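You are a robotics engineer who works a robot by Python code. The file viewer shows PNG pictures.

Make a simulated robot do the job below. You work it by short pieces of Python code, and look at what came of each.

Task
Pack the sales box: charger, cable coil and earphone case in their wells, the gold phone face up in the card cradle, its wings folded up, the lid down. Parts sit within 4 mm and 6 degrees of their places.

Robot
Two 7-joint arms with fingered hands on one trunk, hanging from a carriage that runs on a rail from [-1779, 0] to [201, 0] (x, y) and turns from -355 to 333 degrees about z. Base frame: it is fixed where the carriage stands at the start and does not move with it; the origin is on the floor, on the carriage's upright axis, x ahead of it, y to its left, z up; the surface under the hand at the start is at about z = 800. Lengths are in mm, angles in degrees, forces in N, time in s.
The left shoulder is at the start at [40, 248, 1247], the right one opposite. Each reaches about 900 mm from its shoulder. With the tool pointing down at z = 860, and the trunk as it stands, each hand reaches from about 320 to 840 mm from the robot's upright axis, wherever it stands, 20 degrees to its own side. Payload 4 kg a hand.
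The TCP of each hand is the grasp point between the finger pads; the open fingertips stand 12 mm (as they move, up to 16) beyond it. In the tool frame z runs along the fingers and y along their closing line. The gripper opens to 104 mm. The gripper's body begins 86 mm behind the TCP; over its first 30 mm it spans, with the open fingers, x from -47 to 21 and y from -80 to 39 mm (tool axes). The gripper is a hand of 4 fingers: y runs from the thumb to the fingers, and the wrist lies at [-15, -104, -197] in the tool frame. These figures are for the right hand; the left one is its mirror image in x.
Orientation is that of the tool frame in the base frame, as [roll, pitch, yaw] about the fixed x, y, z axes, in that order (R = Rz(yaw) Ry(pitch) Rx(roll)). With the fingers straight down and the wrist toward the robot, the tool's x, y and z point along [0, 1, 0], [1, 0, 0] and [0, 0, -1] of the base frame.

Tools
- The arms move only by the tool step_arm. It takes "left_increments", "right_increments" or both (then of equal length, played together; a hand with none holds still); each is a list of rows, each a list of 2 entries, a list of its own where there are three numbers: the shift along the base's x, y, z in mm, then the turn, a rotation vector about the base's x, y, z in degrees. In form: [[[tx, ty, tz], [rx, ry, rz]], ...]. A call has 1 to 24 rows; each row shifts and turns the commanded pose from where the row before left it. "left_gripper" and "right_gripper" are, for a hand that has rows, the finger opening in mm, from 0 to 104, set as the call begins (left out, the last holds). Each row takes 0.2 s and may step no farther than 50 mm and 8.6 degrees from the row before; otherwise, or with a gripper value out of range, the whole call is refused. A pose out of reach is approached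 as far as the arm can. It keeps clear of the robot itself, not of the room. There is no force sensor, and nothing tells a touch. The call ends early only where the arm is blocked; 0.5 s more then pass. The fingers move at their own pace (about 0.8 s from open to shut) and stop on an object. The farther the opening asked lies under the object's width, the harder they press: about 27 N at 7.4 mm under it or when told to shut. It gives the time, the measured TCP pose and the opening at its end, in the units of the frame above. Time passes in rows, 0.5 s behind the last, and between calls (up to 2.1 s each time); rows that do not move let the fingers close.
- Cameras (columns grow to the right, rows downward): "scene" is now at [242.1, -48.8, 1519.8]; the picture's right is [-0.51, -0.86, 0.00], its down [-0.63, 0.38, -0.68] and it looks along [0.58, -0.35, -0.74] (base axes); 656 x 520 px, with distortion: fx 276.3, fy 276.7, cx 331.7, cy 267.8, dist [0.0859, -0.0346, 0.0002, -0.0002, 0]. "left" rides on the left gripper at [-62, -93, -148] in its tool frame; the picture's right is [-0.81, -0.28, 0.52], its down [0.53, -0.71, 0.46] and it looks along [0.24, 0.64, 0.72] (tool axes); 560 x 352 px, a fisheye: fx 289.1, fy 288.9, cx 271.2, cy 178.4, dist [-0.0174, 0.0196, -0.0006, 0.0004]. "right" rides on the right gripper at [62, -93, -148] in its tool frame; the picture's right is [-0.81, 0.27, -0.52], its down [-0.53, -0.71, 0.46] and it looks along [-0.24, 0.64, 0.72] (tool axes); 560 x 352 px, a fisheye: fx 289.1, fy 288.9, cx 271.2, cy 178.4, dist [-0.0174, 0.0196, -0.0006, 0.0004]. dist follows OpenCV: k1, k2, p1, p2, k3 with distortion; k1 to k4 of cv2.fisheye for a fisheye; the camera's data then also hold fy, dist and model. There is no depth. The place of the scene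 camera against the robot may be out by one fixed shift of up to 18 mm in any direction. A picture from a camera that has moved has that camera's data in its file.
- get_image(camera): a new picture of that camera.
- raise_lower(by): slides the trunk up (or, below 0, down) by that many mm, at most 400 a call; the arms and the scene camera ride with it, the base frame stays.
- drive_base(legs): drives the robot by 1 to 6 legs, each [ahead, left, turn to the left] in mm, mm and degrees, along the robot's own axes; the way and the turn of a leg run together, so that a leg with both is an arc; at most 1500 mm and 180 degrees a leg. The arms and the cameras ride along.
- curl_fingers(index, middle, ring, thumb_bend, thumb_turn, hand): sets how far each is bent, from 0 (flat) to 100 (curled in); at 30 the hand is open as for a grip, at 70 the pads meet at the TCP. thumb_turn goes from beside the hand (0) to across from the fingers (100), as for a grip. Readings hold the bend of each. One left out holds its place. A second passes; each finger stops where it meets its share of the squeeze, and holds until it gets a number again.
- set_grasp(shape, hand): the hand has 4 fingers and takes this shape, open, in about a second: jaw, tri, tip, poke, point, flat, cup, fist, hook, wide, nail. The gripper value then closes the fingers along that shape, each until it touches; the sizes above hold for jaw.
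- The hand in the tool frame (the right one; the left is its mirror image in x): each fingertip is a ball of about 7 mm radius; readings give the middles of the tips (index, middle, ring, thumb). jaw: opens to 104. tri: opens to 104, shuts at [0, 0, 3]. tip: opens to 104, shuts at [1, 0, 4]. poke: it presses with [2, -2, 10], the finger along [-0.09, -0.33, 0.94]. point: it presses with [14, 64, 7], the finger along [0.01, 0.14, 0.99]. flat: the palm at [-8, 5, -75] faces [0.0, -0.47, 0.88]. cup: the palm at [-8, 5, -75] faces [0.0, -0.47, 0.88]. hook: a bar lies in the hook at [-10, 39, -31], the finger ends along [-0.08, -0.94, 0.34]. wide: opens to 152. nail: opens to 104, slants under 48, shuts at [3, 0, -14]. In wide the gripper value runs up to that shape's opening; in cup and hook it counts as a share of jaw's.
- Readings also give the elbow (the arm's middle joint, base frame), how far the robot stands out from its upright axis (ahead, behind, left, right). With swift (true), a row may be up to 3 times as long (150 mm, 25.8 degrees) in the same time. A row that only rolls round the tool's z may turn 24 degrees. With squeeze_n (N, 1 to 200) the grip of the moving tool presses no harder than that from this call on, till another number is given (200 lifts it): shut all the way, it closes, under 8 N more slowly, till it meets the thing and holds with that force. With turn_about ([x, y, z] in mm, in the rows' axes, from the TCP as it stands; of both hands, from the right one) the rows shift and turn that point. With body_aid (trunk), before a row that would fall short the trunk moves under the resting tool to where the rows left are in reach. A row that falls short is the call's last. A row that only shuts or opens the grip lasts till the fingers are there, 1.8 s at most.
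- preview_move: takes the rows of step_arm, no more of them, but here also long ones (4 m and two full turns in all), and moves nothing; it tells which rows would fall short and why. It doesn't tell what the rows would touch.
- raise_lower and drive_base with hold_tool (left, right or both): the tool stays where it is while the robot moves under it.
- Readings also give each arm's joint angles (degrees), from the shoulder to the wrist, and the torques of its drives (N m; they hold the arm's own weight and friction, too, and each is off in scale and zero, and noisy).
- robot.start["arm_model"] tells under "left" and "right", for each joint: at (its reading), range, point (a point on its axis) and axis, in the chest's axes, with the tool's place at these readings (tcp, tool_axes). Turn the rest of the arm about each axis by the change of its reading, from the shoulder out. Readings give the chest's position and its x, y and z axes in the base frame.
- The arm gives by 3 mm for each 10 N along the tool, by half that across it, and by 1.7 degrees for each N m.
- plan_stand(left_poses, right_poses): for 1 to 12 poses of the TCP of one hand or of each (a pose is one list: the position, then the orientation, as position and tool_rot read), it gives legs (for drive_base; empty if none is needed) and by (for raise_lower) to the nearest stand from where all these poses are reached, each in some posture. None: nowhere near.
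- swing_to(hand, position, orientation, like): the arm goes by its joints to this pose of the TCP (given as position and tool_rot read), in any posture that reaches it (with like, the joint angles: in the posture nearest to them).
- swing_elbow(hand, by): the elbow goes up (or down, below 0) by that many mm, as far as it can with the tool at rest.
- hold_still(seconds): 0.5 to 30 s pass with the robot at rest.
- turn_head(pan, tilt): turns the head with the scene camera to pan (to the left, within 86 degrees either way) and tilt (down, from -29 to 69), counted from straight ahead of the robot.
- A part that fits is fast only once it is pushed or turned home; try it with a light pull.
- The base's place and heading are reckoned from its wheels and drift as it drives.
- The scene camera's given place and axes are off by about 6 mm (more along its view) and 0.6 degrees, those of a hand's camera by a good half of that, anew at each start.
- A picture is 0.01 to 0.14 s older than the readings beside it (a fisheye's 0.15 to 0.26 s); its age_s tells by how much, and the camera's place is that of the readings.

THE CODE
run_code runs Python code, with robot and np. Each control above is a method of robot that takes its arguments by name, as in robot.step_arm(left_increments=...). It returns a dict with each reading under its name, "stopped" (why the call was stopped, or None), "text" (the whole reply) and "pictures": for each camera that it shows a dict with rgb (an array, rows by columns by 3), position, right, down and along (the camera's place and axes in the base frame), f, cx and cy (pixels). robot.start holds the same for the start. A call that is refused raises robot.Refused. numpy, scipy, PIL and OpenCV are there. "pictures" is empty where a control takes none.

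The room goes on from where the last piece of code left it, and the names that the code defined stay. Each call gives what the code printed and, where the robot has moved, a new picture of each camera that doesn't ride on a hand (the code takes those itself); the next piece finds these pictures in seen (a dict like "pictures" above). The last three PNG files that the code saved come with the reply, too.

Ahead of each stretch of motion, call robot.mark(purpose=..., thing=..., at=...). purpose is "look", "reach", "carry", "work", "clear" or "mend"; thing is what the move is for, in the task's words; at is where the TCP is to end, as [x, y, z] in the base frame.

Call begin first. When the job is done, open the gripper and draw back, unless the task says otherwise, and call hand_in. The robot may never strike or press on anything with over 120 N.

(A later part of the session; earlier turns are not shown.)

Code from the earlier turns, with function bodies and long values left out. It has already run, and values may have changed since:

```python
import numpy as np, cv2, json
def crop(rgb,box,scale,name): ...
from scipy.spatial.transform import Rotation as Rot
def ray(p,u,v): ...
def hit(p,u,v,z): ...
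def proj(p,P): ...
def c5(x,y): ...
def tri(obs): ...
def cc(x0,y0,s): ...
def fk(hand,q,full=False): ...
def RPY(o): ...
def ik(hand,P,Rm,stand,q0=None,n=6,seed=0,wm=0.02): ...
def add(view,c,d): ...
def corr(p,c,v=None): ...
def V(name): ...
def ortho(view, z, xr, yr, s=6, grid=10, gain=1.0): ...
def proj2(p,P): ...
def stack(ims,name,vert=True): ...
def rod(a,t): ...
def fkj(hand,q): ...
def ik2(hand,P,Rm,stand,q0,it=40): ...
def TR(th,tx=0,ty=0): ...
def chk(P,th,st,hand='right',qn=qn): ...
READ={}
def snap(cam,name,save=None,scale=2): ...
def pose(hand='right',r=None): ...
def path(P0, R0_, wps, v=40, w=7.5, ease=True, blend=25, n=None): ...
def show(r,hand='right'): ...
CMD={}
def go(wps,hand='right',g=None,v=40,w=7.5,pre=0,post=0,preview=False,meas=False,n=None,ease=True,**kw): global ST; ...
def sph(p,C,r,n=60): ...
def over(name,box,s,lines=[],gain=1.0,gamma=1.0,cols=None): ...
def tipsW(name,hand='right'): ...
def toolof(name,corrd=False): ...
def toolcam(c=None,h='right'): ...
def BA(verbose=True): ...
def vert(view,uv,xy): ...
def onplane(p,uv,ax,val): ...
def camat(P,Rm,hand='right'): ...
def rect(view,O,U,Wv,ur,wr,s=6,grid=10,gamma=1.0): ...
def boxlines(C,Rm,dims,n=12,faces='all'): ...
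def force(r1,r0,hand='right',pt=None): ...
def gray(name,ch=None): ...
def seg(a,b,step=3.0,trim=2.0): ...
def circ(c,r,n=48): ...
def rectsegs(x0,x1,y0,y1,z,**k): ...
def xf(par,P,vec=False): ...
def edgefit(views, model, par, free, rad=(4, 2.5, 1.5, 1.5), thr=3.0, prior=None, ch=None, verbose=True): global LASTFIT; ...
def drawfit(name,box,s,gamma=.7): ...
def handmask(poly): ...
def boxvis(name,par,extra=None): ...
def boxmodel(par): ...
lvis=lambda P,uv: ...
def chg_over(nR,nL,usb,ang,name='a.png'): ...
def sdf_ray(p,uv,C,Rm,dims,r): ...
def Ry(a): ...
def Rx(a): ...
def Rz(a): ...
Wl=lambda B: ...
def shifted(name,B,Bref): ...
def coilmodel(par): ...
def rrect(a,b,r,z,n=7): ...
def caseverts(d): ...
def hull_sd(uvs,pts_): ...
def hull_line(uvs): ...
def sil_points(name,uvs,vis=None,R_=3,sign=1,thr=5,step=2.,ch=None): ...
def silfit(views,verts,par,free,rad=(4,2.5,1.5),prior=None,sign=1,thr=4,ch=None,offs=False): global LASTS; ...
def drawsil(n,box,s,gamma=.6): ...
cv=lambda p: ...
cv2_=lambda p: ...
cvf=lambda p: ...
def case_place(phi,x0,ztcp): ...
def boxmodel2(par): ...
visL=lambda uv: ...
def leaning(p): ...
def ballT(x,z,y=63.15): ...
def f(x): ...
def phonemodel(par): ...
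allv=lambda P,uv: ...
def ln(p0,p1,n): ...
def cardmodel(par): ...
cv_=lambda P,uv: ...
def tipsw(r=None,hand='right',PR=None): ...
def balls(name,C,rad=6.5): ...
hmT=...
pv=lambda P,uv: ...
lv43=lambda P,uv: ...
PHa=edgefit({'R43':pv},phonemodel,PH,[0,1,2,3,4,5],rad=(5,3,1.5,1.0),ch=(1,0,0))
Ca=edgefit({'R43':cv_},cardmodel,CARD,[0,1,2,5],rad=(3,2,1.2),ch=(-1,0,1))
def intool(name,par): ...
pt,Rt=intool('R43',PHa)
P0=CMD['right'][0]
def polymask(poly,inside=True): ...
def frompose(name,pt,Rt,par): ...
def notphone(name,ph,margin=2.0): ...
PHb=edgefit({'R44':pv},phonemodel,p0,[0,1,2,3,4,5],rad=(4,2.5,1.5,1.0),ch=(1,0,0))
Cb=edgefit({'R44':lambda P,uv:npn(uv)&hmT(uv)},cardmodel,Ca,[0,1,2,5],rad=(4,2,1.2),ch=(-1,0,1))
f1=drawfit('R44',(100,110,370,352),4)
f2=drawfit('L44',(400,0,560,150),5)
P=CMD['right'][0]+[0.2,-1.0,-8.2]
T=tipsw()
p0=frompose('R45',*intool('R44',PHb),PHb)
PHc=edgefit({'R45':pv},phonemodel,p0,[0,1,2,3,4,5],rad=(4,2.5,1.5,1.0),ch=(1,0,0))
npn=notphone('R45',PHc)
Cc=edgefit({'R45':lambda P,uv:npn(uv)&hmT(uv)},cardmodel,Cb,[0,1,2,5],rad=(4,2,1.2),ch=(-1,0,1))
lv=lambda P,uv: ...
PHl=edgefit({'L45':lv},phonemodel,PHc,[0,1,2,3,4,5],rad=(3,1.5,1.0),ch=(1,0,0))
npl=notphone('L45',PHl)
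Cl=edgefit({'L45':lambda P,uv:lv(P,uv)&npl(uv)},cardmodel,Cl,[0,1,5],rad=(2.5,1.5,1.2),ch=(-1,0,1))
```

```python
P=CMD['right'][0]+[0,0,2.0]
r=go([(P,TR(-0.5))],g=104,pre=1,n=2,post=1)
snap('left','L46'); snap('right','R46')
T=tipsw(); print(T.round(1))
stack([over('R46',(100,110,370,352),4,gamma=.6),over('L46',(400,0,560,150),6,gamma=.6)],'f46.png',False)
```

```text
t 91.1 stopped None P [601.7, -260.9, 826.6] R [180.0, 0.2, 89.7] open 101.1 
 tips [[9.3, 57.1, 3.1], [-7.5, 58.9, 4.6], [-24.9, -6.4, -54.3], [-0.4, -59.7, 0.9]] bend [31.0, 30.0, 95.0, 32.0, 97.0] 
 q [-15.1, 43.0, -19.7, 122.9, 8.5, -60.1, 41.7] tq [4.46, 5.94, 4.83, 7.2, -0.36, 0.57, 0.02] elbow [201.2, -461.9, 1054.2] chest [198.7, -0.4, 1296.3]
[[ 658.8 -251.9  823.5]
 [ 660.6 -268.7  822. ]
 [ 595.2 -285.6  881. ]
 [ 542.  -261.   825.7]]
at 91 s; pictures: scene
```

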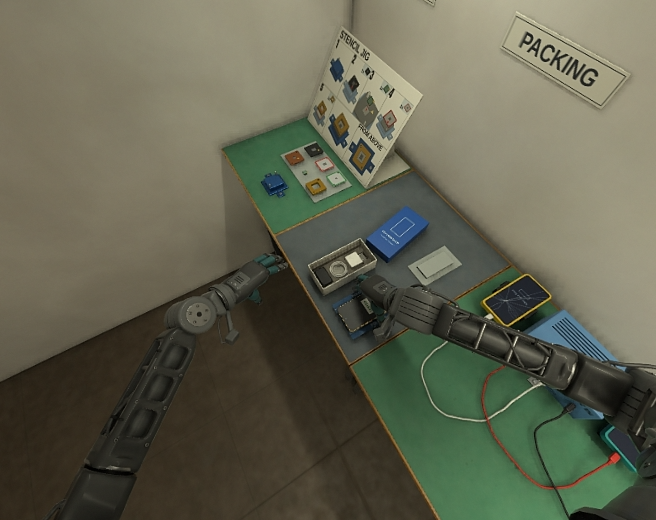

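View /workdir/runs/start0/f46.png

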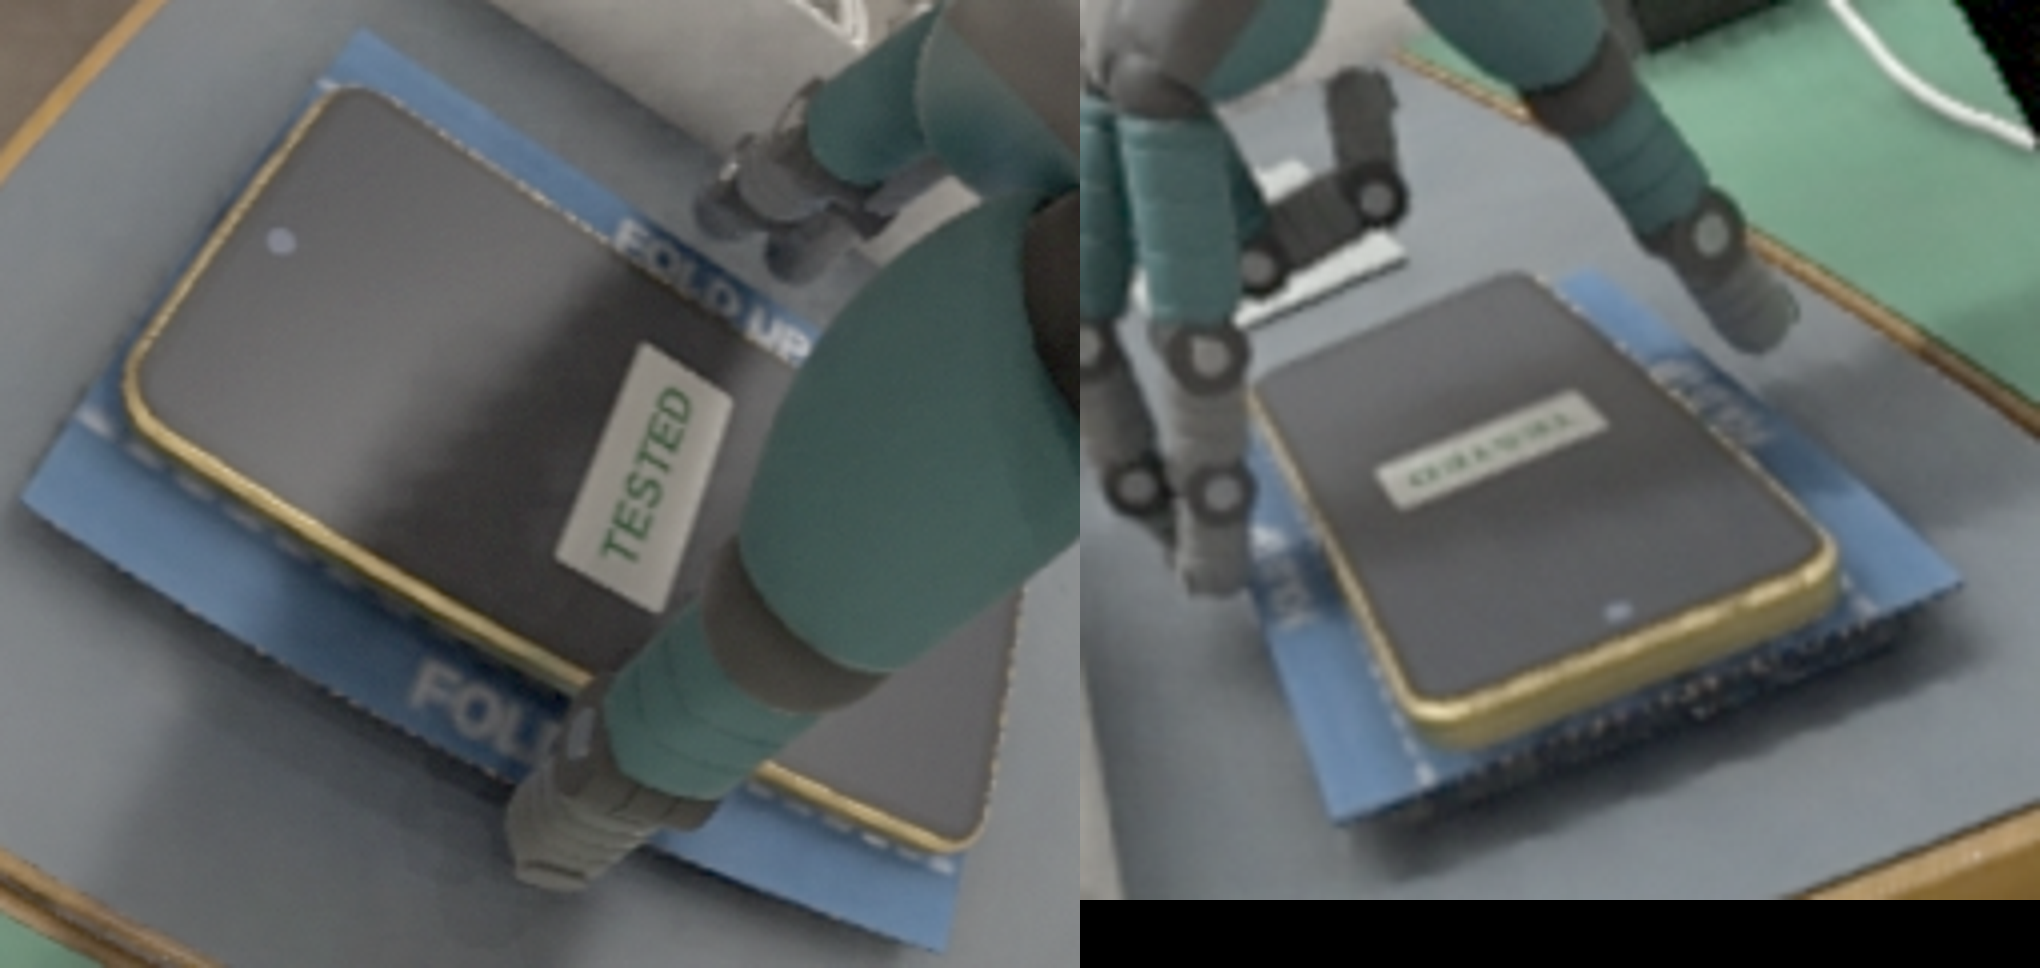

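```python
robot.mark(purpose='reach',thing='wings of the card cradle',at=[601,-260,813])
r=robot.curl_fingers(index=25.5,middle=25.5,thumb_bend=26,hand='right'); ST=r; show(r)
snap('left','L47'); snap('right','R47')
T=tipsw(); print(T.round(1))
hmT=handmask([(215,340),(228,300),(250,270),(280,235),(288,205),(310,175),(268,172),(265,140),(290,125),(335,95),(560,95),(560,352),(440,352),(385,250),(330,285),(280,322),(250,350)])
pv=lambda P,uv:hmT(uv)
p0=PHc.copy(); p0[2]-=2.5; p0[3:5]=0
PHd=edgefit({'R47':pv},phonemodel,p0,[0,1,2,3,4,5],rad=(4,2.5,1.5,1.0),ch=(1,0,0))
npn=notphone('R47',PHd)
Cd=edgefit({'R47':lambda P,uv:npn(uv)&hmT(uv)},cardmodel,Cc,[0,1,2,5],rad=(4,2,1.2),ch=(-1,0,1)); f1=drawfit('R47',(100,110,370,352),4)
lv=lambda P,uv:(uv[:,0]>430)
PHl=edgefit({'L47':lv},phonemodel,PHd,[0,1,2,3,4,5],rad=(3,1.5,1.0),ch=(1,0,0))
npl=notphone('L47',PHl)
Cl=edgefit({'L47':lambda P,uv:lv(P,uv)&npl(uv)},cardmodel,Cl,[0,1,2,5],rad=(2.5,1.5,1.2),ch=(-1,0,1))
print('R: phone-card',(PHd-np.r_[Cd,0,0,0])[:6],' L:',(PHl-np.r_[Cl,0,0,0])[:6],toolof('R47')[0],CMD['right'][0])
stack([f1,over('L47',(380,0,560,150),6,balls('L47',T[[0,1,3]]),gamma=.6)],'f47.png',False)
```

```text
t 92.0 stopped None P [601.8, -261.1, 826.7] R [180.0, 0.2, 89.7] open 113.6 
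 tips [[7.6, 66.1, 0.3], [-9.7, 68.3, 2.6], [-24.9, -6.4, -54.3], [-0.4, -63.6, 0.0]] bend [25.0, 25.0, 95.0, 28.0, 97.0] 
 q [-15.1, 43.0, -19.7, 122.9, 8.6, -60.1, 41.7] tq [4.0, 6.58, 5.08, 7.21, -0.35, 0.58, 0.01] elbow [201.2, -461.9, 1054.2] chest [198.7, -0.5, 1296.3]
[[ 667.9 -253.8  826.4]
 [ 670.  -271.2  824.1]
 [ 595.3 -285.8  881.1]
 [ 538.2 -261.2  826.7]]
fit [ 601.33 -259.65  822.52   -0.16    0.12   -0.55   71.65  159.62   43.89   19.42    3.19] n [107] med 0.1
fit [ 602.15 -259.83  813.51    0.      0.     -0.41  108.86  170.02] n [82] med 0.2
fit [ 600.67 -260.93  821.02   -0.43    0.02   -0.7    71.65  159.62   43.89   19.42    3.19] n [142] med 0.1
fit [ 601.13 -259.64  812.99    0.      0.     -0.49  108.86  170.02] n [74] med 0.09
R: phone-card [-0.81  0.18  9.01 -0.16  0.12 -0.14]  L: [-0.46 -1.3   8.03 -0.43  0.02 -0.21] [ 602.96 -260.45  826.52] [ 602.3 -260.3  826.8]
at 92 s; pictures: scene
```

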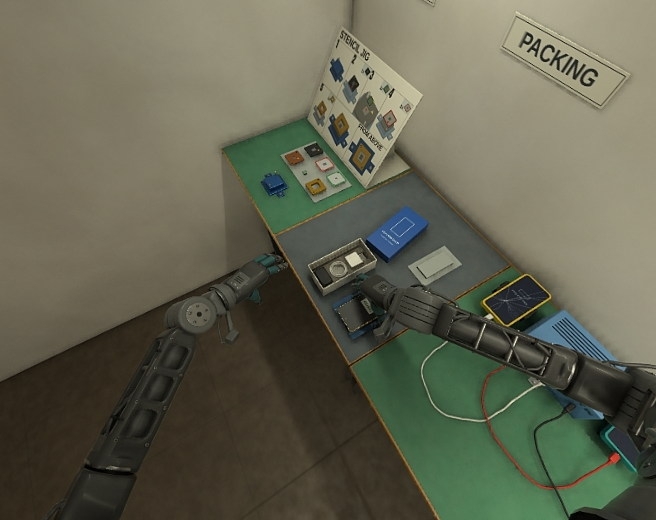

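View /workdir/runs/start0/f47.png

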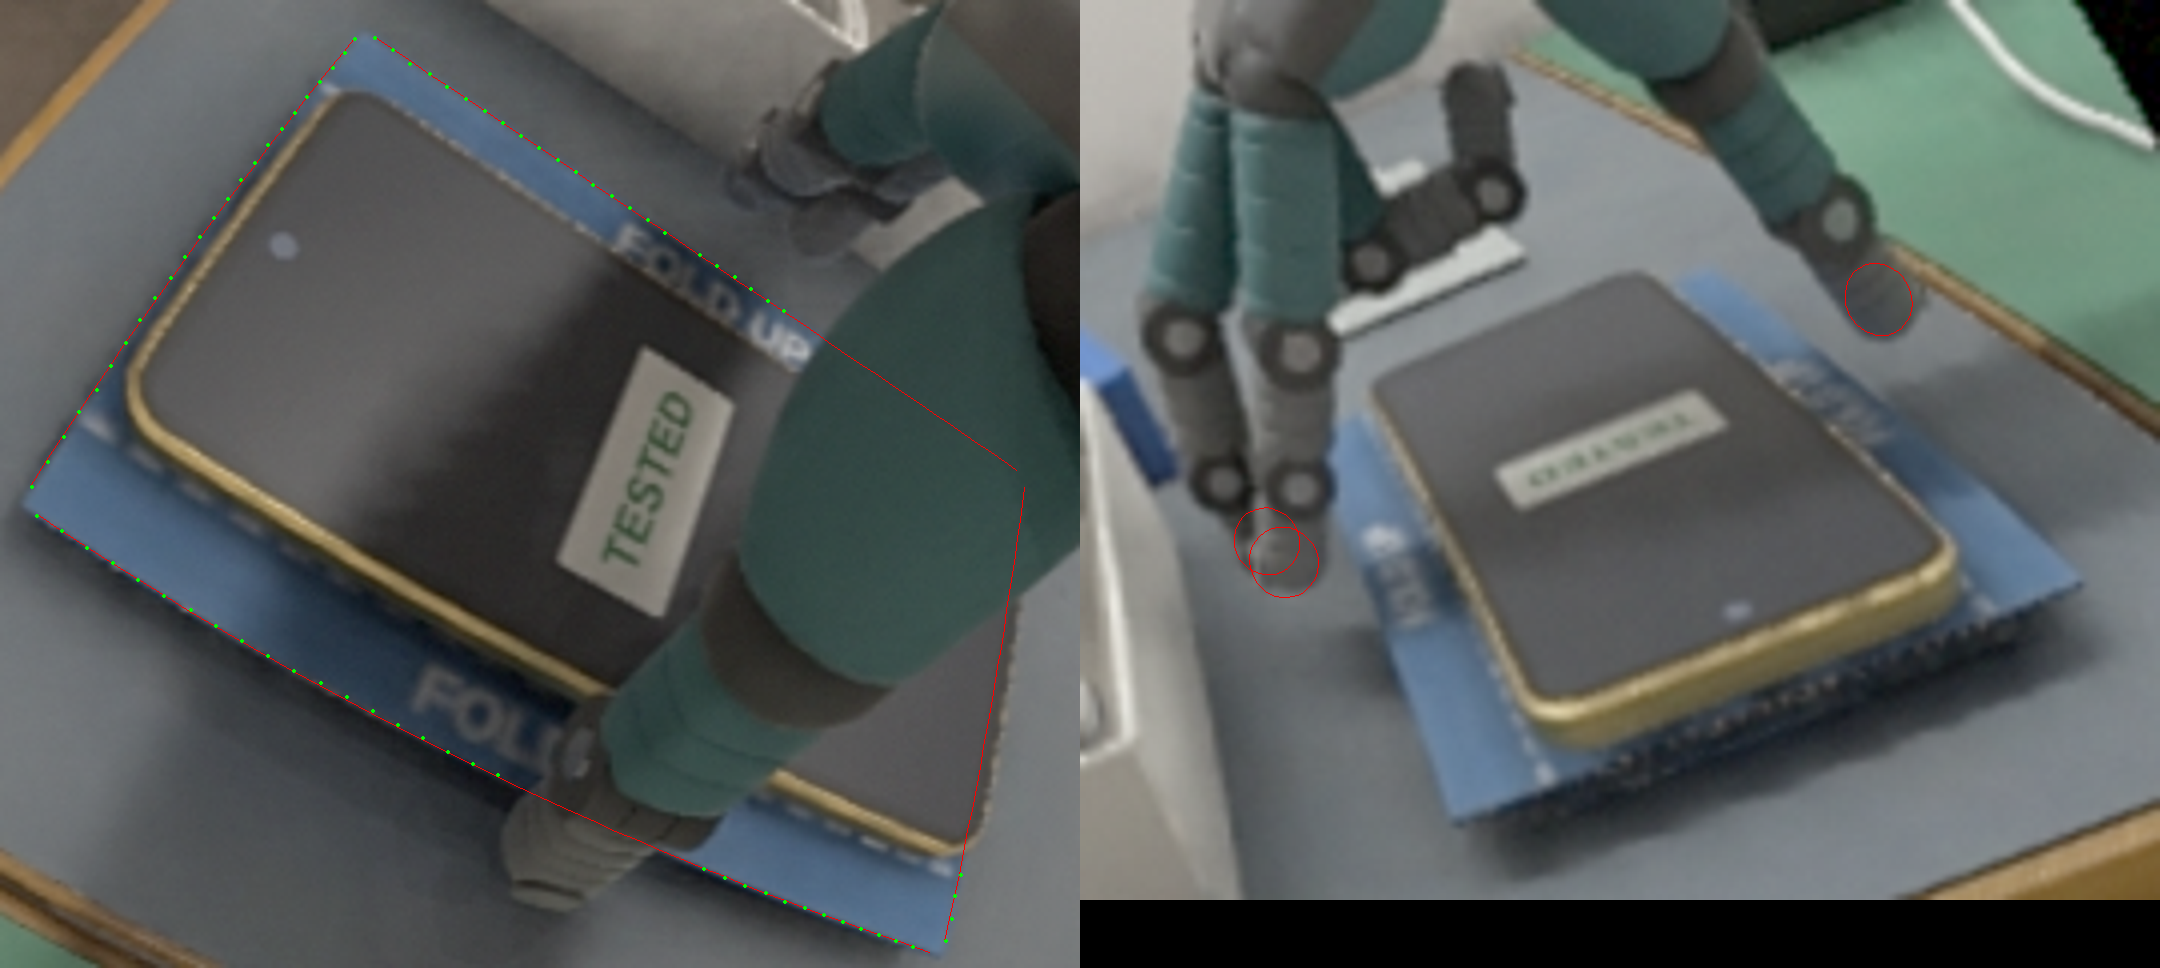

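```python
Rw=Ry(-0.8)@TR(-0.7)
r=go([((600.6,-259.6,813.2),Rw)],v=6,post=2)
snap('left','L48'); snap('right','R48')
T=tipsw(); print(T.round(1))
pv=lambda P,uv:hmT(uv)
PHe=edgefit({'R48':pv},phonemodel,PHd,[0,1,2,3,4,5],rad=(4,2.5,1.5,1.0),ch=(1,0,0)); print(toolof('R48')[0],intool('R48',PHe)[0])
stack([over('R48',(80,90,370,352),4,gamma=.6),over('L48',(380,10,560,150),6,balls('L48',T[[0,1,3]]),gamma=.6)],'f48.png',False)
```

```text
t 93.4 stopped None P [600.6, -258.5, 812.9] R [179.1, -0.1, 89.3] open 113.7 
 tips [[7.6, 66.1, 0.3], [-9.7, 68.3, 2.6], [-24.9, -6.4, -54.3], [-0.4, -63.6, 0.0]] bend [25.0, 25.0, 95.0, 28.0, 97.0] 
 q [-16.0, 42.6, -20.7, 121.3, 5.8, -57.5, 43.3] tq [3.82, 6.79, 5.08, 7.35, -0.28, 0.67, -0.01] elbow [195.4, -460.7, 1052.5] chest [198.7, -0.7, 1296.0]
[[ 666.8 -251.7  813.7]
 [ 668.8 -269.   811.4]
 [ 593.  -283.4  867. ]
 [ 537.  -258.1  811.9]]
fit [ 600.4  -260.56  821.91   -0.2     0.09   -0.67   71.65  159.62   43.89   19.42    3.19] n [92] med 0.1
[ 599.77 -259.83  812.06] [-0.75  0.77 -9.83]
at 93 s; pictures: scene
```

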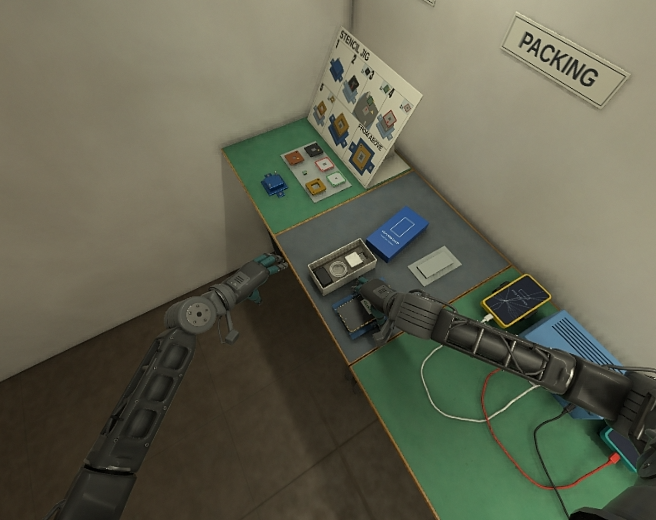

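View /workdir/runs/start0/f48.png

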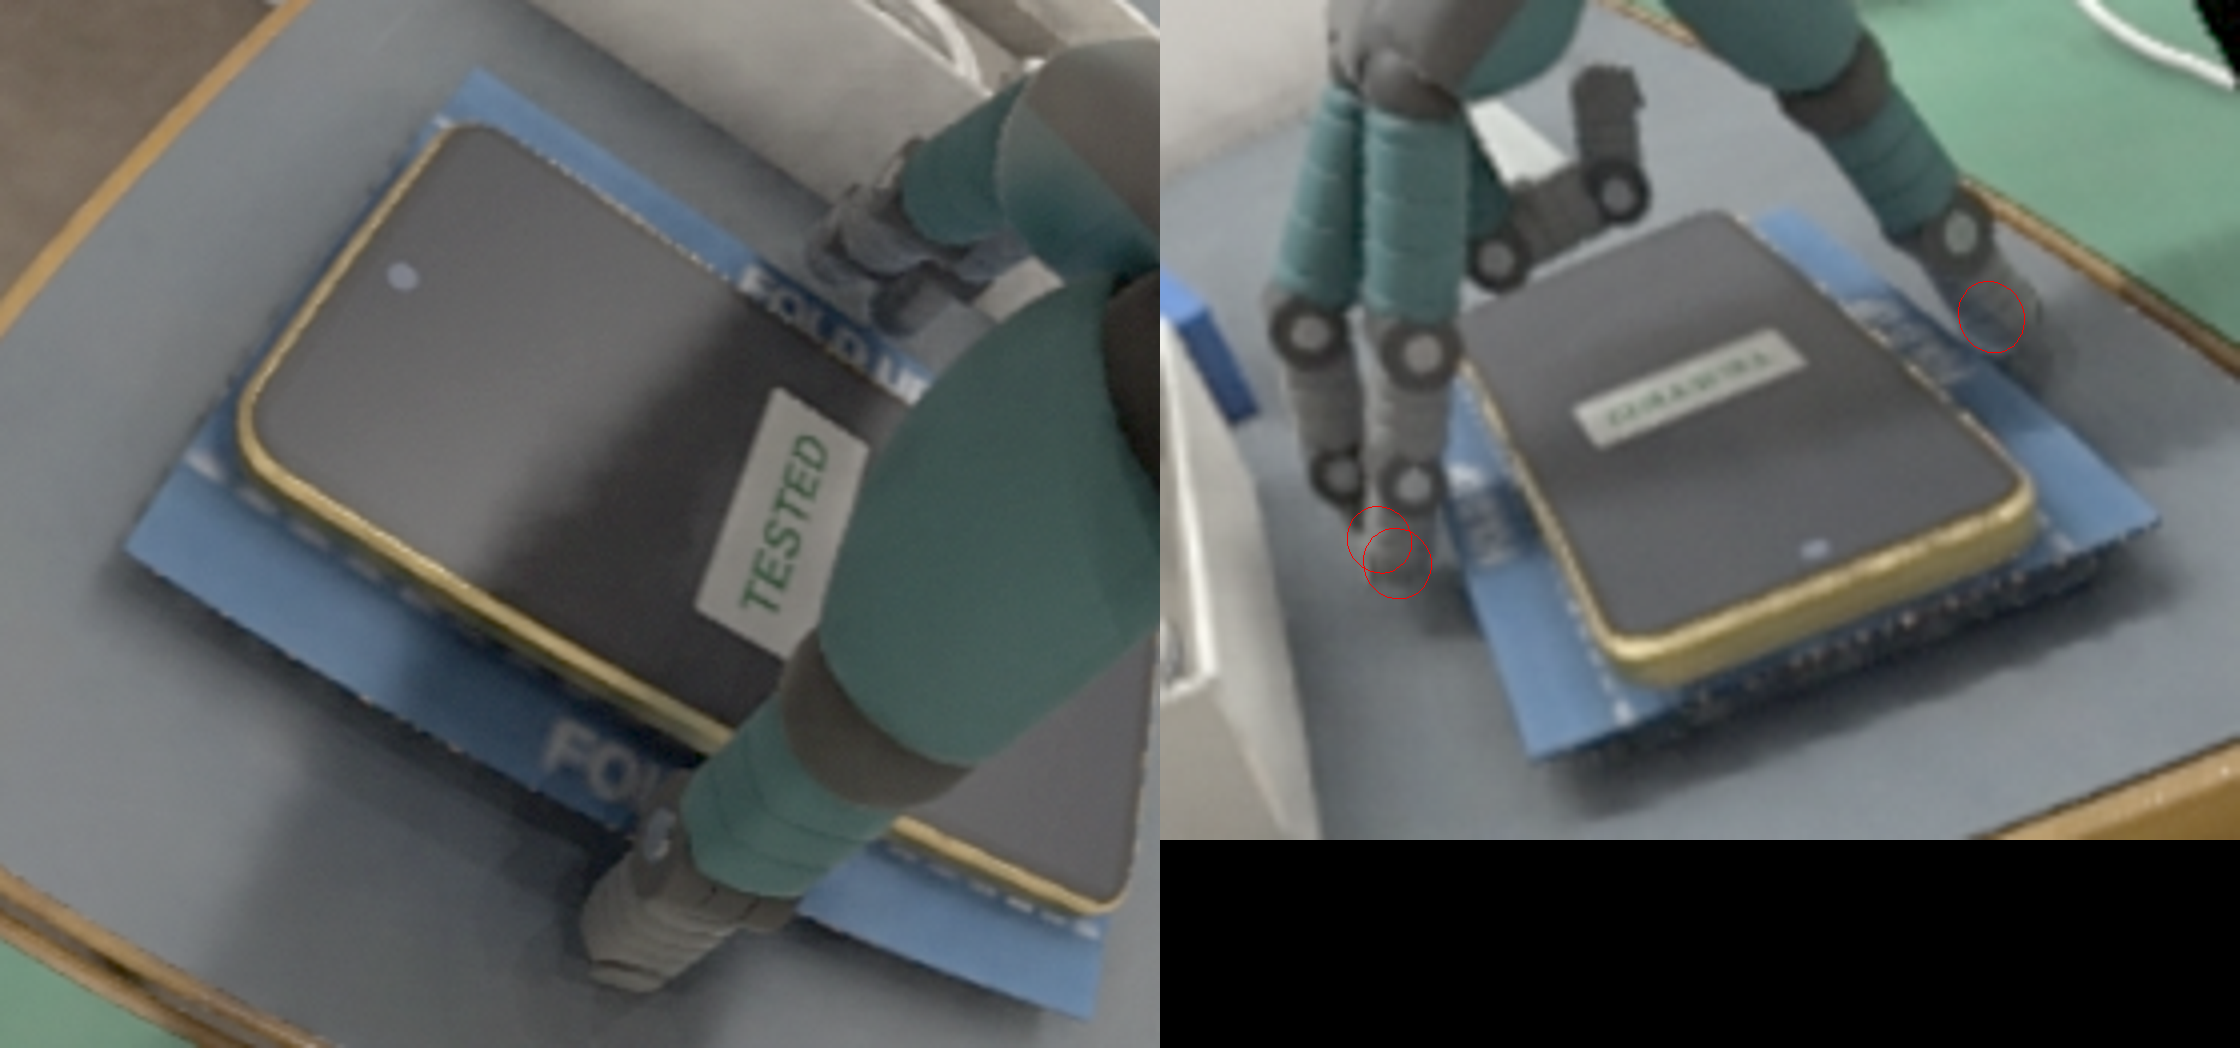

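```python
robot.mark(purpose='work',thing='wings of the card cradle',at=[602,-260,817])
Z=[[0,0,0],[0,0,0]]
rows=[[[1.6,0,0],[0,0,0]],Z,Z,Z,[[0,0,1.5],[0,0,0]],[[0,0,2],[0,0,0]],[[0,0,2],[0,0,0]],Z]
r=robot.step_arm(right_increments=rows,right_gripper=98,squeeze_n=5); ST=r; show(r)
CMD['right']=(CMD['right'][0]+[1.6,0,5.5],CMD['right'][1])
snap('left','L49'); snap('right','R49')
T=tipsw(); print(T.round(1))
stack([over('R49',(80,90,370,352),4,gamma=.6),over('L49',(380,10,560,150),6,balls('L49',T[[0,1,3]]),gamma=.6)],'f49.png',False)
```

```text
t 95.4 stopped None P [600.9, -261.0, 818.2] R [179.3, 0.0, 89.4] open 95.2 
 tips [[8.7, 54.2, 3.4], [-9.0, 54.5, 3.8], [-24.4, -6.3, -61.1], [0.1, -53.1, 2.7]] bend [34.0, 33.0, 99.0, 34.0, 98.0] 
 q [-15.5, 43.0, -20.3, 122.0, 6.8, -58.4, 43.0] tq [3.52, 6.12, 4.07, 6.39, -0.2, 0.34, -0.06] elbow [200.2, -460.5, 1053.4] chest [198.8, -0.6, 1296.0]
[[ 655.2 -252.9  815.5]
 [ 655.3 -270.6  815.1]
 [ 593.6 -285.3  879.2]
 [ 547.8 -260.3  814.9]]
at 95 s; pictures: scene
```

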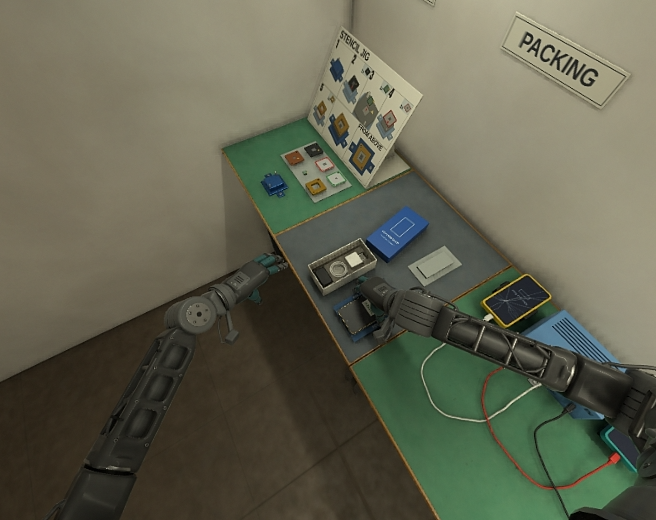

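View /workdir/runs/start0/f49.png

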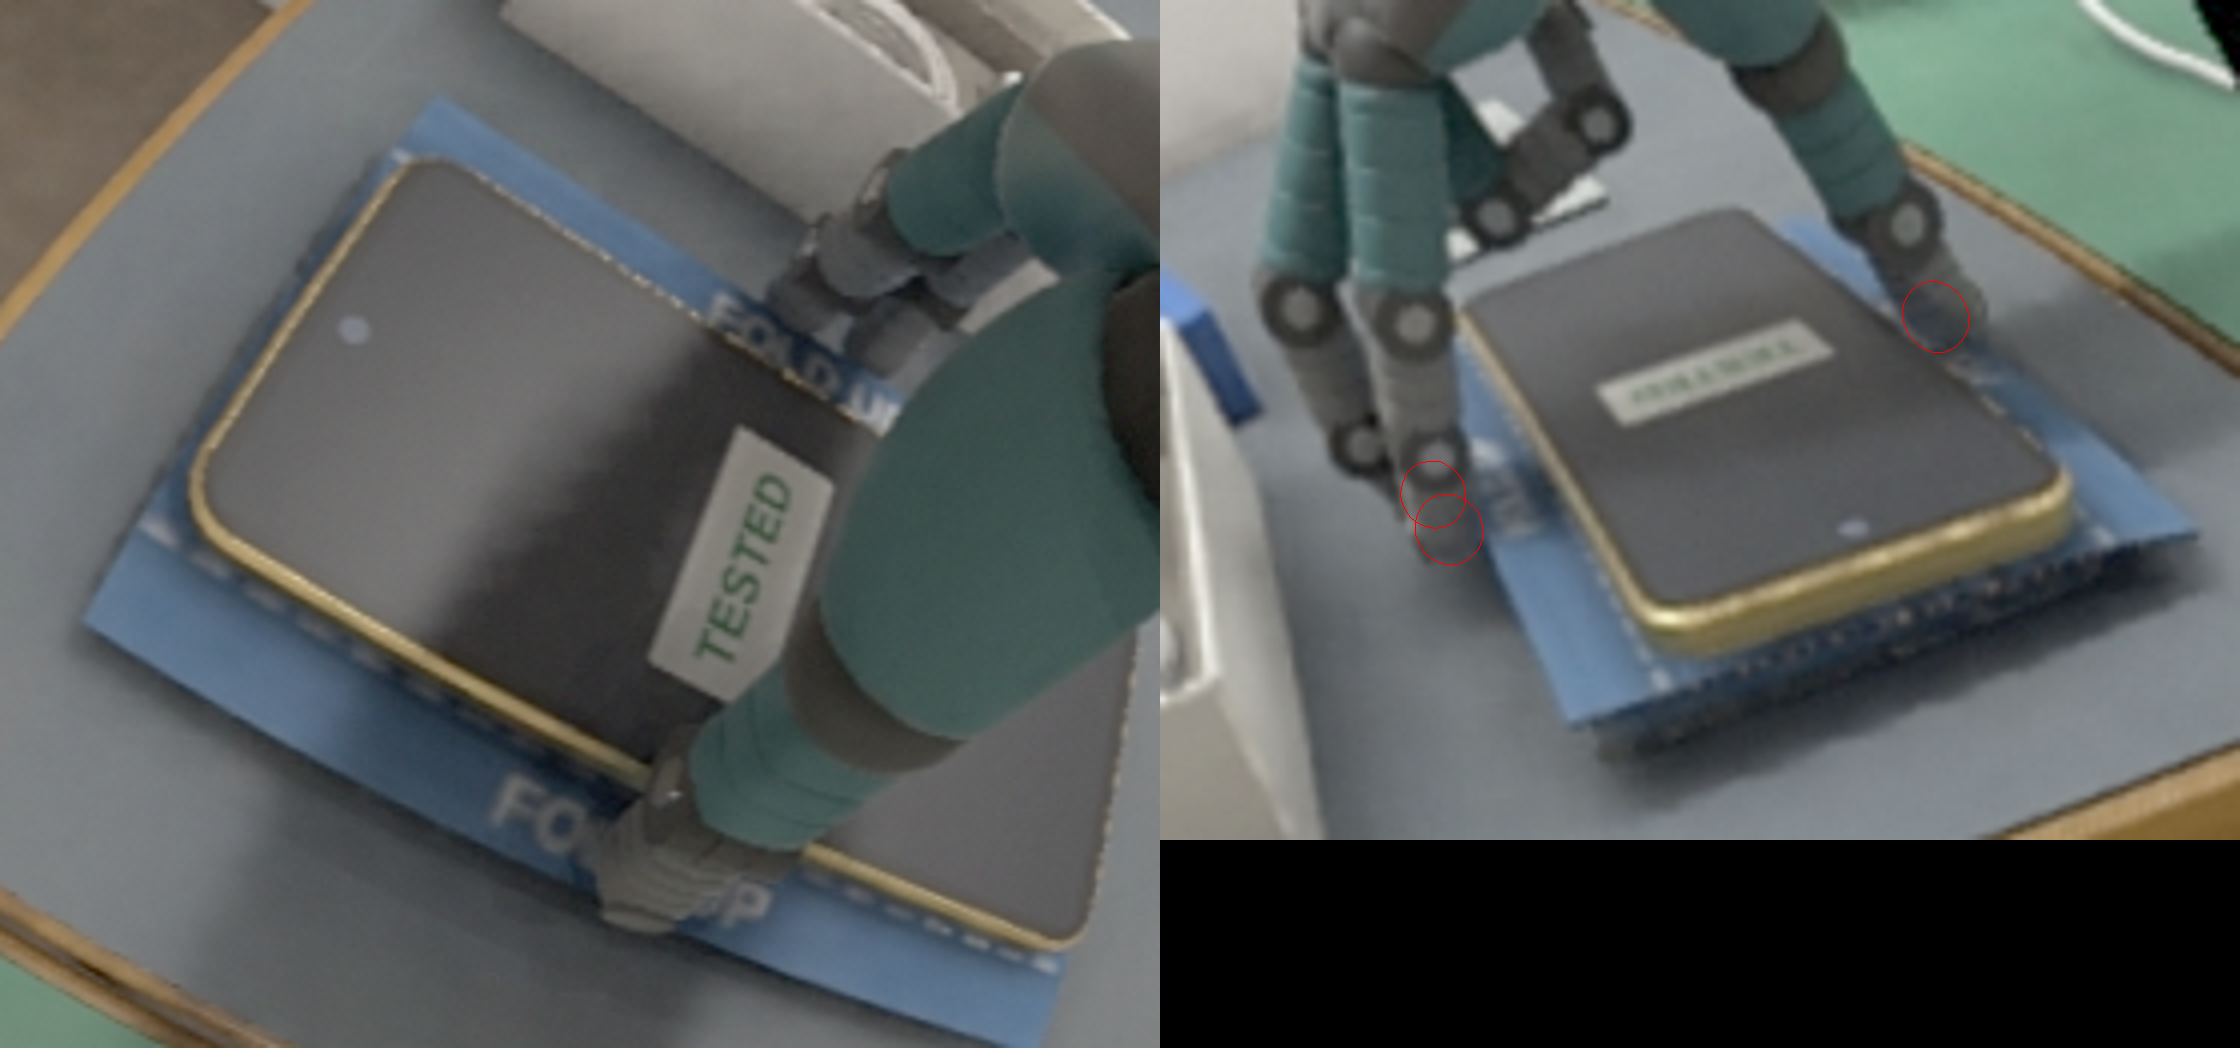

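```python
hmT=handmask([(222,325),(228,290),(250,270),(280,235),(288,205),(310,185),(268,172),(265,140),(290,125),(335,95),(560,95),(560,352),(440,352),(385,250),(330,285),(280,310),(250,328)])
pv=lambda P,uv:hmT(uv)
p0=PHe.copy(); p0[0]-=4; p0[2]+=2; p0[4]=-3
PHf=edgefit({'R49':pv},phonemodel,p0,[0,1,2,3,4,5],rad=(7,5,4,2.5,1.5,1.0),ch=(1,0,0)); print(toolof('R49')[0],intool('R49',PHf)[0]); f1=drawfit('R49',(80,90,370,352),4)
lv=lambda P,uv:(uv[:,0]>432)&~((uv[:,0]>492)&(uv[:,1]<70))
PHl=edgefit({'L49':lv},phonemodel,PHf,[0,1,2,3,4,5],rad=(3,1.5,1.0),ch=(1,0,0)); f2=drawfit('L49',(380,10,560,150),6)
stack([f1,f2],'g49.png',False)
stack([over('L48',(430,60,560,150),10,gamma=.55),over('L49',(430,60,560,150),10,gamma=.55)],'h49.png',True)
```

```text
fit [ 594.95 -259.17  823.76   -0.26   -3.11    0.36   71.65  159.62   43.89   19.42    3.19] n [100] med 0.1
[ 601.77 -260.32  819.32] [ 1.06 -6.79 -4.51]
fit [ 595.37 -260.94  822.54   -0.43   -3.34    0.2    71.65  159.62   43.89   19.42    3.19] n [127] med 0.1
at 95 s; pictures: h49.png
```

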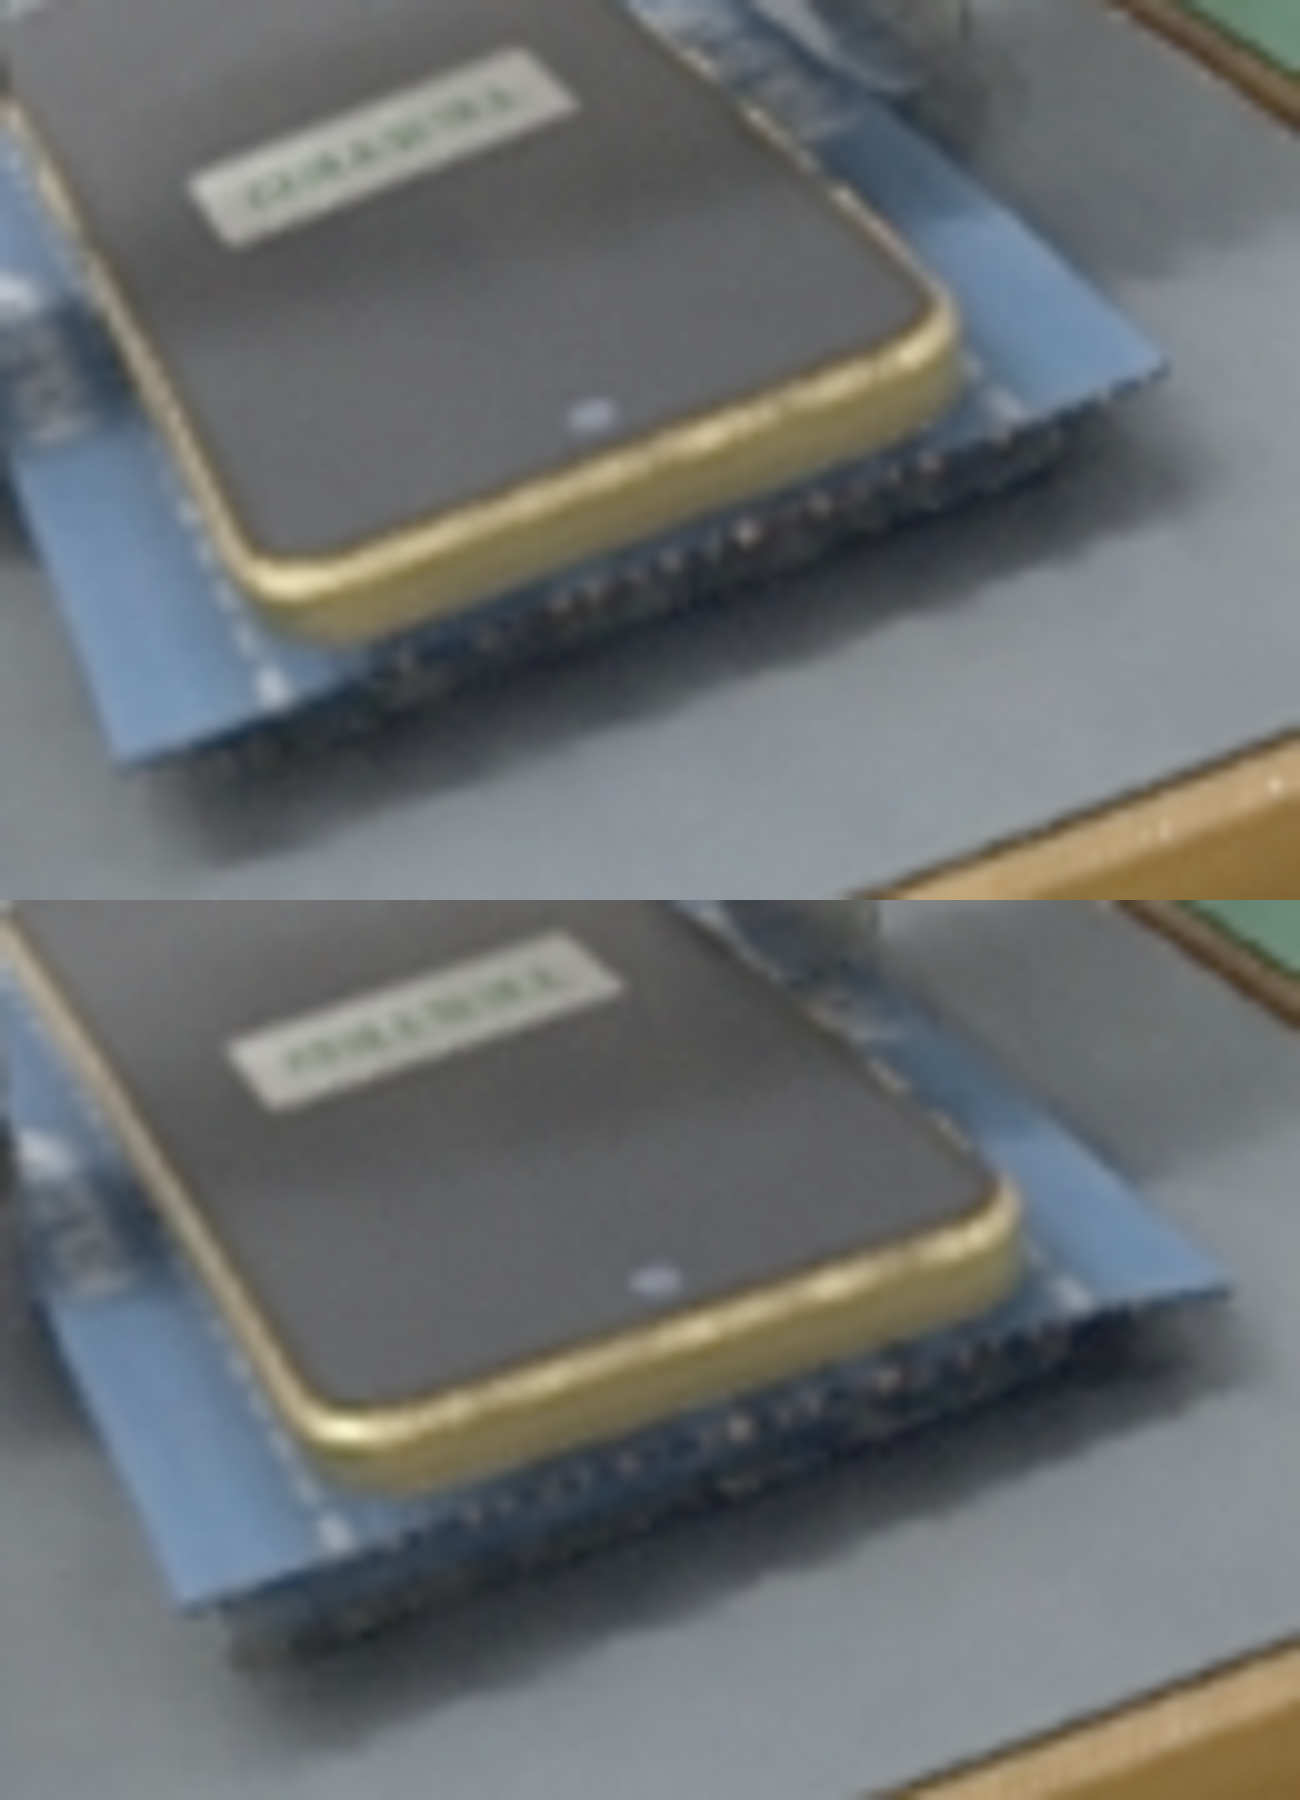

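```python
def cradle(par):
    # x y z rx ry rz hw wl len phiN phiF
    hw,wl,b,pn,pf=par[6:11]; e=1.5
    n=np.array([-hw-wl*np.cos(np.radians(pn)),0,wl*np.sin(np.radians(pn))]); f=np.array([hw+wl*np.cos(np.radians(pf)),0,wl*np.sin(np.radians(pf))])
    hn=np.array([-hw,0,0.]);hf=np.array([hw,0,0.]);Y=np.array([0,b/2,0.])
    def l2(a,c,k):
        d=(c-a)/np.linalg.norm(c-a); return ln(a+e*d,c-e*d,k)
    M=[l2(n-Y,hn-Y,7),l2(hn-Y,hf-Y,24),l2(hf-Y,f-Y,7),l2(f-Y,f+Y,50),l2(f+Y,hf+Y,7),l2(hf+Y,hn+Y,24),l2(hn+Y,n+Y,7),l2(n+Y,n-Y,50)]
    return [(xf(par,p),xf(par,-t,True),'-') for p,t in M]
Rm=Rot.from_euler('xyz',PHf[3:6],degrees=True).as_matrix()
c0=np.r_[PHf[:3]+Rm@[0.7,0,-8.8],PHf[3:6],40,14.4,170,-10,0]
npn=notphone('R49',PHf); npl=notphone('L49',PHl)
CRa=edgefit({'R49':lambda P,uv:npn(uv)&hmT(uv)},cradle,c0,[0,1,5,9,10],rad=(5,3,2,1.2),ch=(-1,0,1)); f1=drawfit('R49',(80,90,370,352),4)
Rm=Rot.from_euler('xyz',PHl[3:6],degrees=True).as_matrix()
c0=np.r_[PHl[:3]+Rm@[0.5,1,-8.1],PHl[3:6],40,14.4,170,-10,0]
CRl=edgefit({'L49':lambda P,uv:lv(P,uv)&npl(uv)},cradle,c0,[0,1,5,9,10],rad=(3,2,1.2),ch=(-1,0,1)); f2=drawfit('L49',(400,30,560,150),7)
stack([f1,f2],'i49.png',False)
for k in ['R48','R49']: print(k,READ[k]['right_joint torques'])
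```

```text
fit [ 595.37 -259.42  815.01   -0.26   -3.11    0.42   40.     14.4   170.    -14.31    0.14] n [107] med 0.11
fit [ 595.83 -260.43  814.48   -0.43   -3.34    0.5    40.     14.4   170.     -9.04    0.63] n [75] med 0.1
R48 [3.82, 6.79, 5.08, 7.35, -0.28, 0.67, -0.01]
R49 [3.52, 6.12, 4.07, 6.39, -0.2, 0.34, -0.06]
at 95 s; pictures: none, as the robot has not moved
```

View /workdir/runs/start0/i49.png

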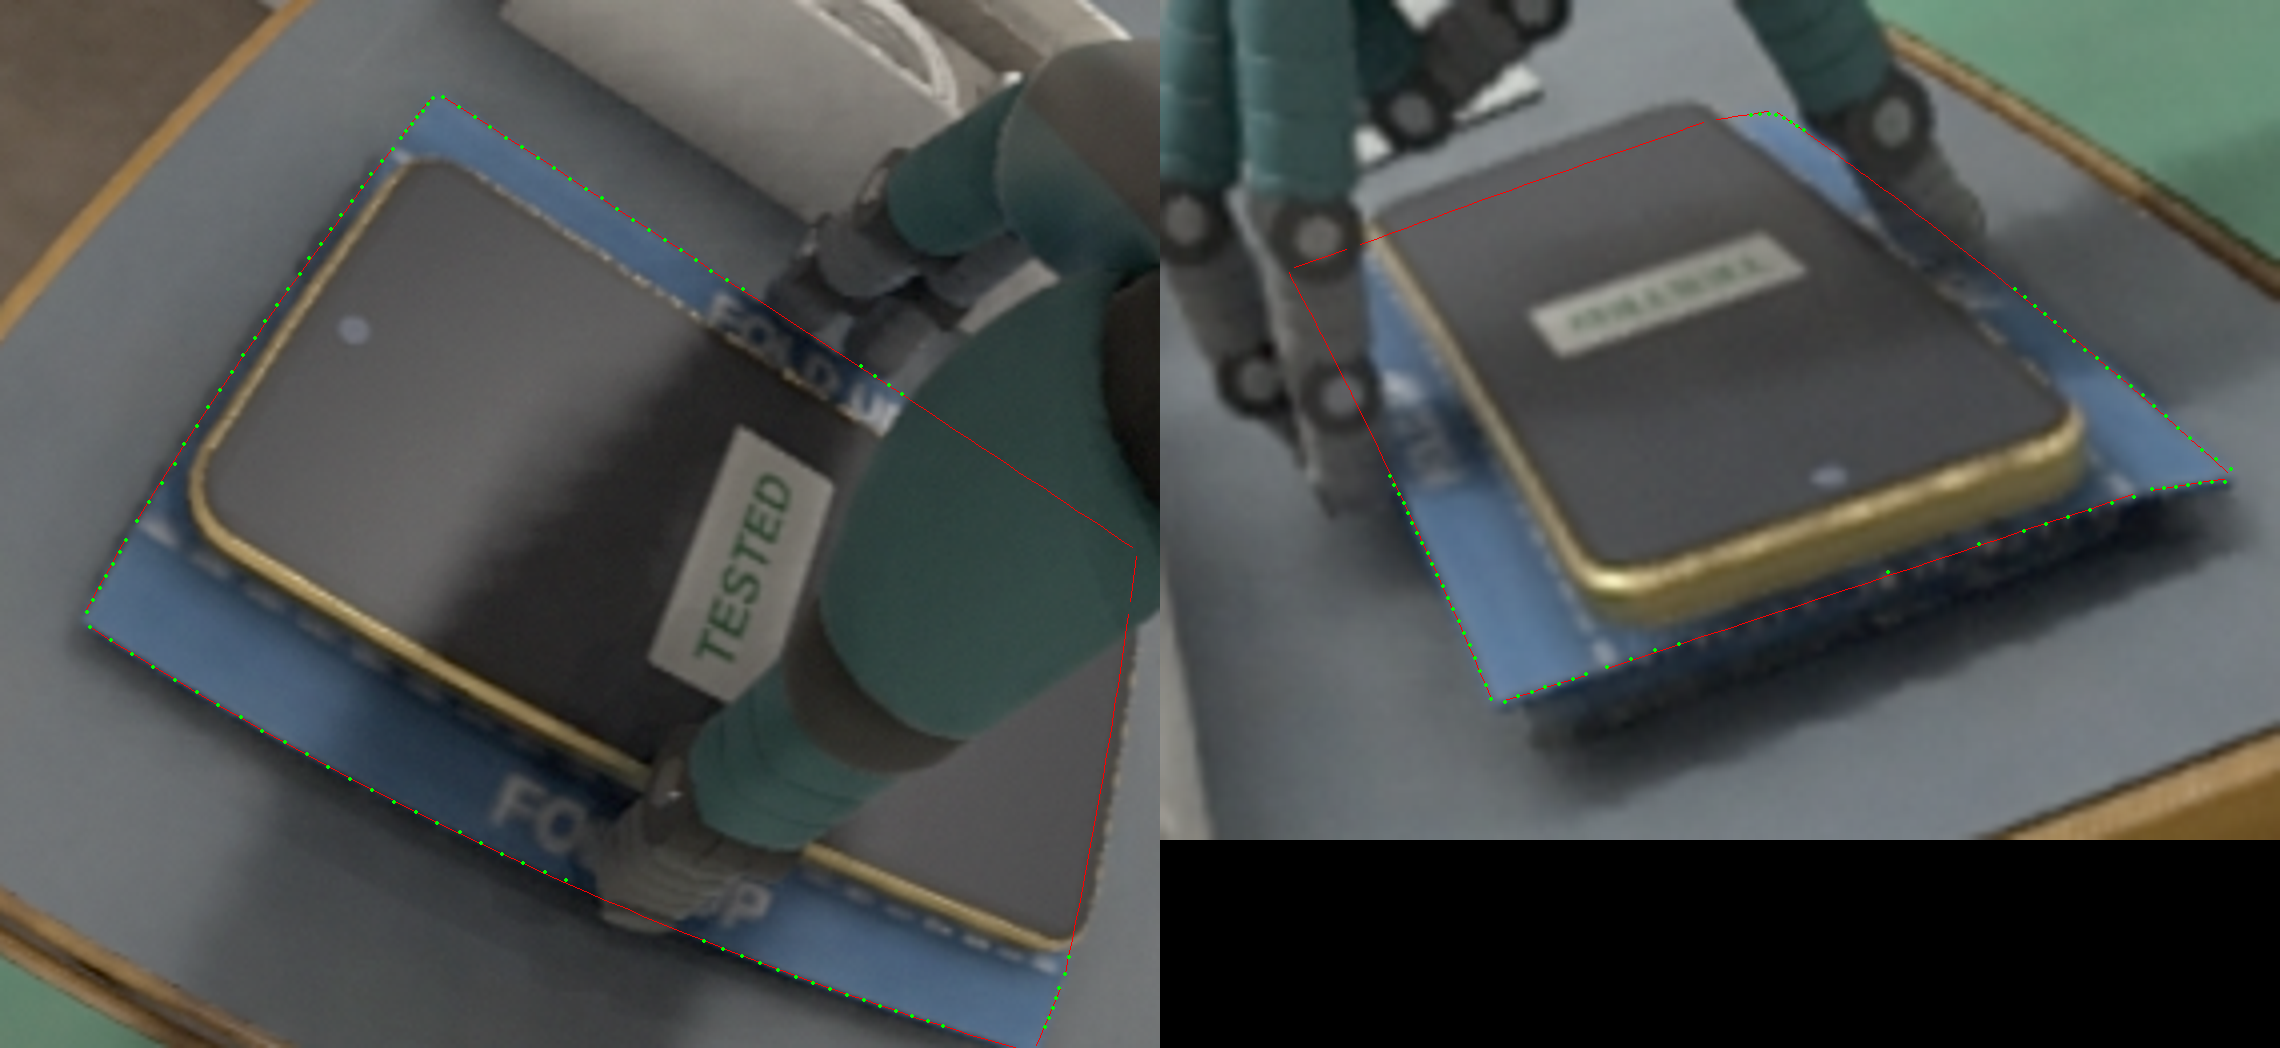

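```python
snap('left','L49b'); snap('right','R49b'); snap('scene','S49')
stack([over('R49b',(200,260,300,345),10,gamma=.5),over('R49b',(245,125,335,205),10,gamma=.5)],'j49.png',False)
stack([over('L49b',(485,30,535,90),16,gamma=.5),over('L49b',(405,65,455,125),16,gamma=.5)],'k49.png',False)
print(toolof('R49b')[0])
```

```text
[ 601.77 -260.32  819.32]
at 95 s; pictures: j49.png, k49.png
```

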